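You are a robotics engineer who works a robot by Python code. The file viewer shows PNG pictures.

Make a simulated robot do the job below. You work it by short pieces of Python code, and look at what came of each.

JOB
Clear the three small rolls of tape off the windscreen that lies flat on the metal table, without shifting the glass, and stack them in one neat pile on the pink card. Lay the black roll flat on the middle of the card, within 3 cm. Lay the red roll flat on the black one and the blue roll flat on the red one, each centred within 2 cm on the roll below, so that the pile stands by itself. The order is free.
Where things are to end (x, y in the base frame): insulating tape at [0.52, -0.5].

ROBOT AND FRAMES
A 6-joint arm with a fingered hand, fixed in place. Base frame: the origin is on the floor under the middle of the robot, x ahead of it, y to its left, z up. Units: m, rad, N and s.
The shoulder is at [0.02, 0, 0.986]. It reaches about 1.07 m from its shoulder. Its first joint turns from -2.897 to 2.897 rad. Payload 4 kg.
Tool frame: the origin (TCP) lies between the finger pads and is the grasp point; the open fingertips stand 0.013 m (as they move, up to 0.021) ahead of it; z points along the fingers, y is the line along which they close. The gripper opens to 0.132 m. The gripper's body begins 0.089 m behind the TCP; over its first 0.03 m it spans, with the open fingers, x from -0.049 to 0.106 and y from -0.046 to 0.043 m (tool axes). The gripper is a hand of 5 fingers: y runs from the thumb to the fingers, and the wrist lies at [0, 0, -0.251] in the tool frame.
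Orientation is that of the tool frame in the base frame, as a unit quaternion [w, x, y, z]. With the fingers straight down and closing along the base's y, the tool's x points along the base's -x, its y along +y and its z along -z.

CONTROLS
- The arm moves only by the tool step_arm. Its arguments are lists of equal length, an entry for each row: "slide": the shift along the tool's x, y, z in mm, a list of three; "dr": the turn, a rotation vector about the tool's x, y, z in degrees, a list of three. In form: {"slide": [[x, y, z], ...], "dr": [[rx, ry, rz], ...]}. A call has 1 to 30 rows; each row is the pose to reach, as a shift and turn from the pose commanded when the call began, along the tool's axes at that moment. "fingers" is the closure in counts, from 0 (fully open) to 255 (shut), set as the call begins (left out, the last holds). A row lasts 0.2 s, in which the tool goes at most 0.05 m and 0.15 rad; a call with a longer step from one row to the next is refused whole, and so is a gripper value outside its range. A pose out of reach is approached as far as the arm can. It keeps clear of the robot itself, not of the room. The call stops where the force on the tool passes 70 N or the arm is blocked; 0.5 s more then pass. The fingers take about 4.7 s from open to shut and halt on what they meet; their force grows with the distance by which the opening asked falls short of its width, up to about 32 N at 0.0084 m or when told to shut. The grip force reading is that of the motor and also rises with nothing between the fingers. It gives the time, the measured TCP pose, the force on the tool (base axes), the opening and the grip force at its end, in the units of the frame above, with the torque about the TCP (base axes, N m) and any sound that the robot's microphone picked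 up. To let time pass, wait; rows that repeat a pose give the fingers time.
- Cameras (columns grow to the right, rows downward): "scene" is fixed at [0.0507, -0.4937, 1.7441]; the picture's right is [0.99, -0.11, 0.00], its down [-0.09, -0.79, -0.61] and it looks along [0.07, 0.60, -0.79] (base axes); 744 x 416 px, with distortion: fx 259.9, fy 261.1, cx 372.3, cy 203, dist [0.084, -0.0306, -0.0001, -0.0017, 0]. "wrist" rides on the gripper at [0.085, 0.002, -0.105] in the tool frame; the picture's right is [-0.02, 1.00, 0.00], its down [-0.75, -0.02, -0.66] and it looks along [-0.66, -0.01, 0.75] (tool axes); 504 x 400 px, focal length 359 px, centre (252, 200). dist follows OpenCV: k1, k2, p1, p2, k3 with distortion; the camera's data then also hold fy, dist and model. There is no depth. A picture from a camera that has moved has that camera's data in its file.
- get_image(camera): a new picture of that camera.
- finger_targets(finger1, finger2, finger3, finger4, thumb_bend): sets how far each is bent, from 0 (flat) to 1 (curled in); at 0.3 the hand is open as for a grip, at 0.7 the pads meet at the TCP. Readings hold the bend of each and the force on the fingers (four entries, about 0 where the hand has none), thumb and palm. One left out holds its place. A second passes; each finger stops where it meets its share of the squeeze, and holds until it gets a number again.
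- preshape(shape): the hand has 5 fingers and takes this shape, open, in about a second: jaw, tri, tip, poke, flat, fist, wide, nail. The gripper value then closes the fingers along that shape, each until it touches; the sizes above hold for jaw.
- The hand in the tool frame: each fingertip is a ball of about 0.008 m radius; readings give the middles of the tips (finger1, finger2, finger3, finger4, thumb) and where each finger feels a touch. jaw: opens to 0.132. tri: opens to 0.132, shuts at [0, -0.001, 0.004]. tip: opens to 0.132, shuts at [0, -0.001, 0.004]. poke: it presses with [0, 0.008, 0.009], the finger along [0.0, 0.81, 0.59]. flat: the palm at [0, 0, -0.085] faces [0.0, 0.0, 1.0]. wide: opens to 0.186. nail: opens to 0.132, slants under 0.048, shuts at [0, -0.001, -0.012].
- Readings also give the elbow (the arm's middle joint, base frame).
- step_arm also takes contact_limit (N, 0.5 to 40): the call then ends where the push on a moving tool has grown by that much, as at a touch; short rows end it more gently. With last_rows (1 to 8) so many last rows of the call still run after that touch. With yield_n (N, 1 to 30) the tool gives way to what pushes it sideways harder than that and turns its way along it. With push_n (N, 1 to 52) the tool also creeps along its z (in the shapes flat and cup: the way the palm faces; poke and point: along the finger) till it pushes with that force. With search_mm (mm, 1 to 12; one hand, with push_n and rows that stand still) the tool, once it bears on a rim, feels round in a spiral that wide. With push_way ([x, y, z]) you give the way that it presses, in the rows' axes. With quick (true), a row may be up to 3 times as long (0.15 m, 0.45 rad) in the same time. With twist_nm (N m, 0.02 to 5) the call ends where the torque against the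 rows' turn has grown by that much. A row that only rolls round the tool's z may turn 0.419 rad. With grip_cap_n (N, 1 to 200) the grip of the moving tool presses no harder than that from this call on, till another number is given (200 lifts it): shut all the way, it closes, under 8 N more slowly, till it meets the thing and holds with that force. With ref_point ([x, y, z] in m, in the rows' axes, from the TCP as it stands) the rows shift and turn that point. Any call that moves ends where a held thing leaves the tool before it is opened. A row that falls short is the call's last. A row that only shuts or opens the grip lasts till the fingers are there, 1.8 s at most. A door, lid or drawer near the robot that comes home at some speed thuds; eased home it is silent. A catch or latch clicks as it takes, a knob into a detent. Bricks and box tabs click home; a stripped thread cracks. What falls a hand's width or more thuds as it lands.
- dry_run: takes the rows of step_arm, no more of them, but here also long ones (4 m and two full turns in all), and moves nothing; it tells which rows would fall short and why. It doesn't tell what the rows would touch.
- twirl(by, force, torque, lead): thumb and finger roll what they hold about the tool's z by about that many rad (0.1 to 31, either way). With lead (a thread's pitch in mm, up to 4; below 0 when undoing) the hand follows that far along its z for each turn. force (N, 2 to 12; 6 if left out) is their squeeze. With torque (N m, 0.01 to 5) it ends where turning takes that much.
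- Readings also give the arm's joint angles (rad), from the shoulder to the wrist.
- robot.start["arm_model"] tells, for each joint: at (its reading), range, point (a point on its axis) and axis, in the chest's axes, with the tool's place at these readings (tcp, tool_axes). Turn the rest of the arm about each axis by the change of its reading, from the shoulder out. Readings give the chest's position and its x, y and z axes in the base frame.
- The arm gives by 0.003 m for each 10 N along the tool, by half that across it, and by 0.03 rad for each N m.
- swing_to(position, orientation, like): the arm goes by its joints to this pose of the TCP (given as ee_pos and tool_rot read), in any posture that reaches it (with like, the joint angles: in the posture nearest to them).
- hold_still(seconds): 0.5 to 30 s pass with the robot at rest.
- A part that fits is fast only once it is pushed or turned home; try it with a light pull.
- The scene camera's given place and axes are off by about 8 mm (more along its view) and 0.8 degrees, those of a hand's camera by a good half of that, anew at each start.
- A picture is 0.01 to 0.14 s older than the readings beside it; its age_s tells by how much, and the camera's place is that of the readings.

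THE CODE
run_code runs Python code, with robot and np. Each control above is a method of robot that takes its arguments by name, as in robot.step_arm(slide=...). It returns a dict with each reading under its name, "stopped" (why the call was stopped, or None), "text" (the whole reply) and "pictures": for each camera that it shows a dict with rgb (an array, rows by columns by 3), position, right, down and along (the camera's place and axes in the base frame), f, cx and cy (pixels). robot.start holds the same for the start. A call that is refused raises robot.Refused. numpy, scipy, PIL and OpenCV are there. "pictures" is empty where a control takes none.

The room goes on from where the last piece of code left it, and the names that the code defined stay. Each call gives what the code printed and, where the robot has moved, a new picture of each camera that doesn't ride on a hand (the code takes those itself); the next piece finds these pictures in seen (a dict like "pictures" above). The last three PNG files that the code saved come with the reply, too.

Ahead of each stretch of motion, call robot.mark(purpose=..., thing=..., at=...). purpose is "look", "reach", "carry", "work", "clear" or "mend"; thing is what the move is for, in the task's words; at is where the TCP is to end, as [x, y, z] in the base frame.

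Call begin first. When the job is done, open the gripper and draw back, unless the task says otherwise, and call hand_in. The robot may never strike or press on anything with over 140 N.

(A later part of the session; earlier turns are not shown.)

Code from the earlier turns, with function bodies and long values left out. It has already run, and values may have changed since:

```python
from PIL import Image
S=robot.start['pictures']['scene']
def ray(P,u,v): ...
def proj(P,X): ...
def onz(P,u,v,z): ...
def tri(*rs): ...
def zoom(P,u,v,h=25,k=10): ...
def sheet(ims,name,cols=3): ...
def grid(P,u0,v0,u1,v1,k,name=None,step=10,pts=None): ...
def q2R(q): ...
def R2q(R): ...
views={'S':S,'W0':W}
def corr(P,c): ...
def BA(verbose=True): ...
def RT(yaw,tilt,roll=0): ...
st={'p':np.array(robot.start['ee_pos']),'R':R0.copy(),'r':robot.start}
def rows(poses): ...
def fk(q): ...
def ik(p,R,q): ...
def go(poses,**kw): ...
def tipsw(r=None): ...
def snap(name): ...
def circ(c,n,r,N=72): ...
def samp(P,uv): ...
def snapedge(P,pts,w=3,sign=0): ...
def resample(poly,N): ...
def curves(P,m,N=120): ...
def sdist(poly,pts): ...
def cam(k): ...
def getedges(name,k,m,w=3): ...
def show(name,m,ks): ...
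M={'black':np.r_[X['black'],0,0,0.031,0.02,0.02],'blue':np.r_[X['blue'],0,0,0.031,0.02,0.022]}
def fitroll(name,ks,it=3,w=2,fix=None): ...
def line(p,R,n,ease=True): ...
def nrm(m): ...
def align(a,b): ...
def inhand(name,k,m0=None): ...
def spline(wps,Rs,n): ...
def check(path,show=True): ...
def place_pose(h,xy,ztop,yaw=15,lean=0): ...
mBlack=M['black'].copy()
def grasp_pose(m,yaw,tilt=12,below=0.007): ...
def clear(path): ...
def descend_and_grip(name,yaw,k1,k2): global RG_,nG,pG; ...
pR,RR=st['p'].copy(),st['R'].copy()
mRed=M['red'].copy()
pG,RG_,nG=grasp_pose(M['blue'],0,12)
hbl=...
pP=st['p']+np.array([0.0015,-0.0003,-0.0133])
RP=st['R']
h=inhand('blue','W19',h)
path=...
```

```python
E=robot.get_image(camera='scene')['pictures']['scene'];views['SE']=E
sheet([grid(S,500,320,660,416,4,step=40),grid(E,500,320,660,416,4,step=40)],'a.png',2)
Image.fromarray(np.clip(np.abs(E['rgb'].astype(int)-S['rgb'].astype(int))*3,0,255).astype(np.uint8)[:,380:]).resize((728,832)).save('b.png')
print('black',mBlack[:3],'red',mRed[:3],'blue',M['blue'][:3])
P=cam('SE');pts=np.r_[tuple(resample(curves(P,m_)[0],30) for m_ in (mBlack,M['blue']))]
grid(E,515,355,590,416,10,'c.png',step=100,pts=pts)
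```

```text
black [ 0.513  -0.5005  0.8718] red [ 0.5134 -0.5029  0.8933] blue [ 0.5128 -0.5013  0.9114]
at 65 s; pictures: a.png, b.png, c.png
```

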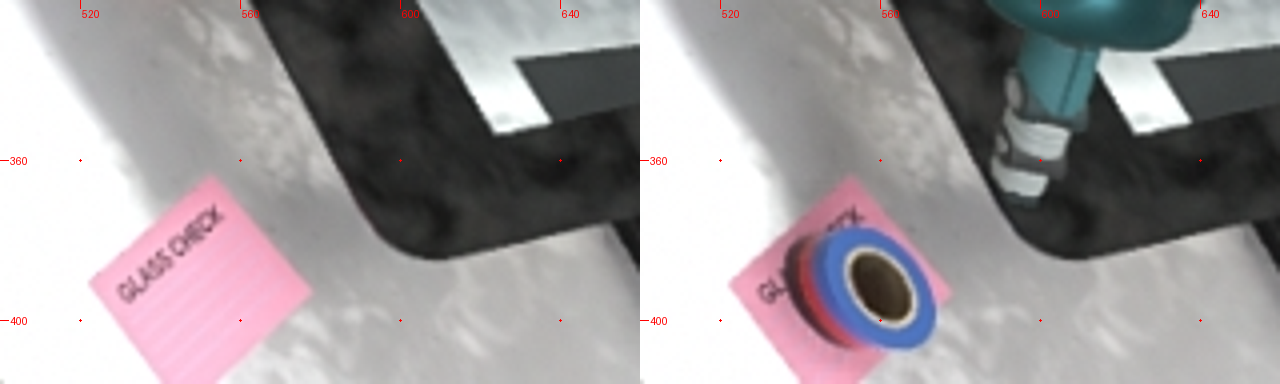

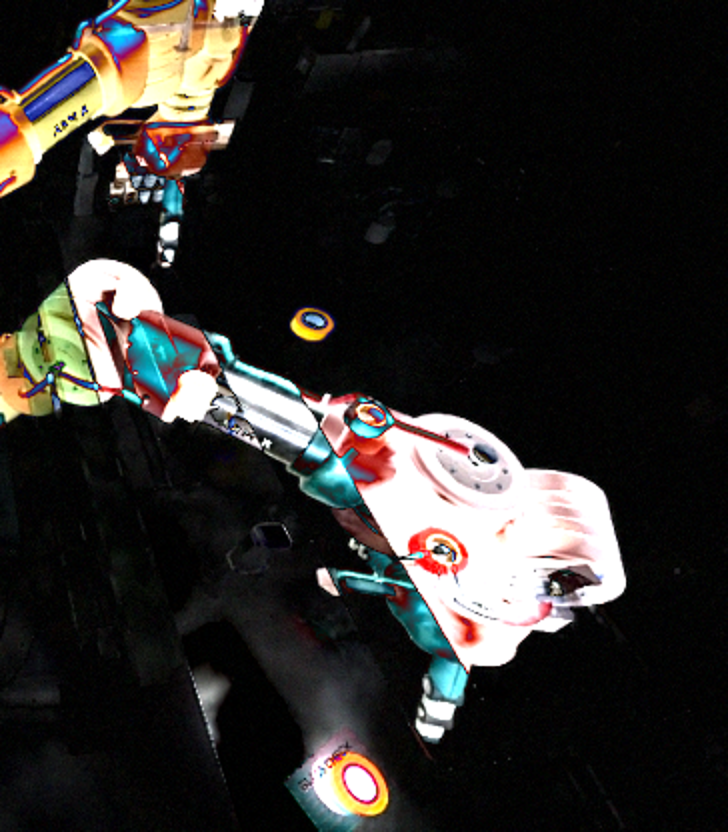

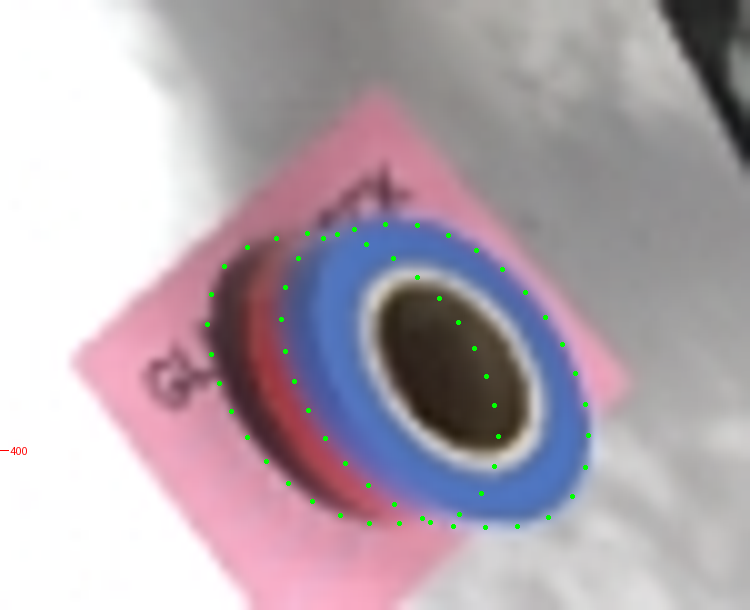

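Request:
hand_in()

```text
Handed in.
```

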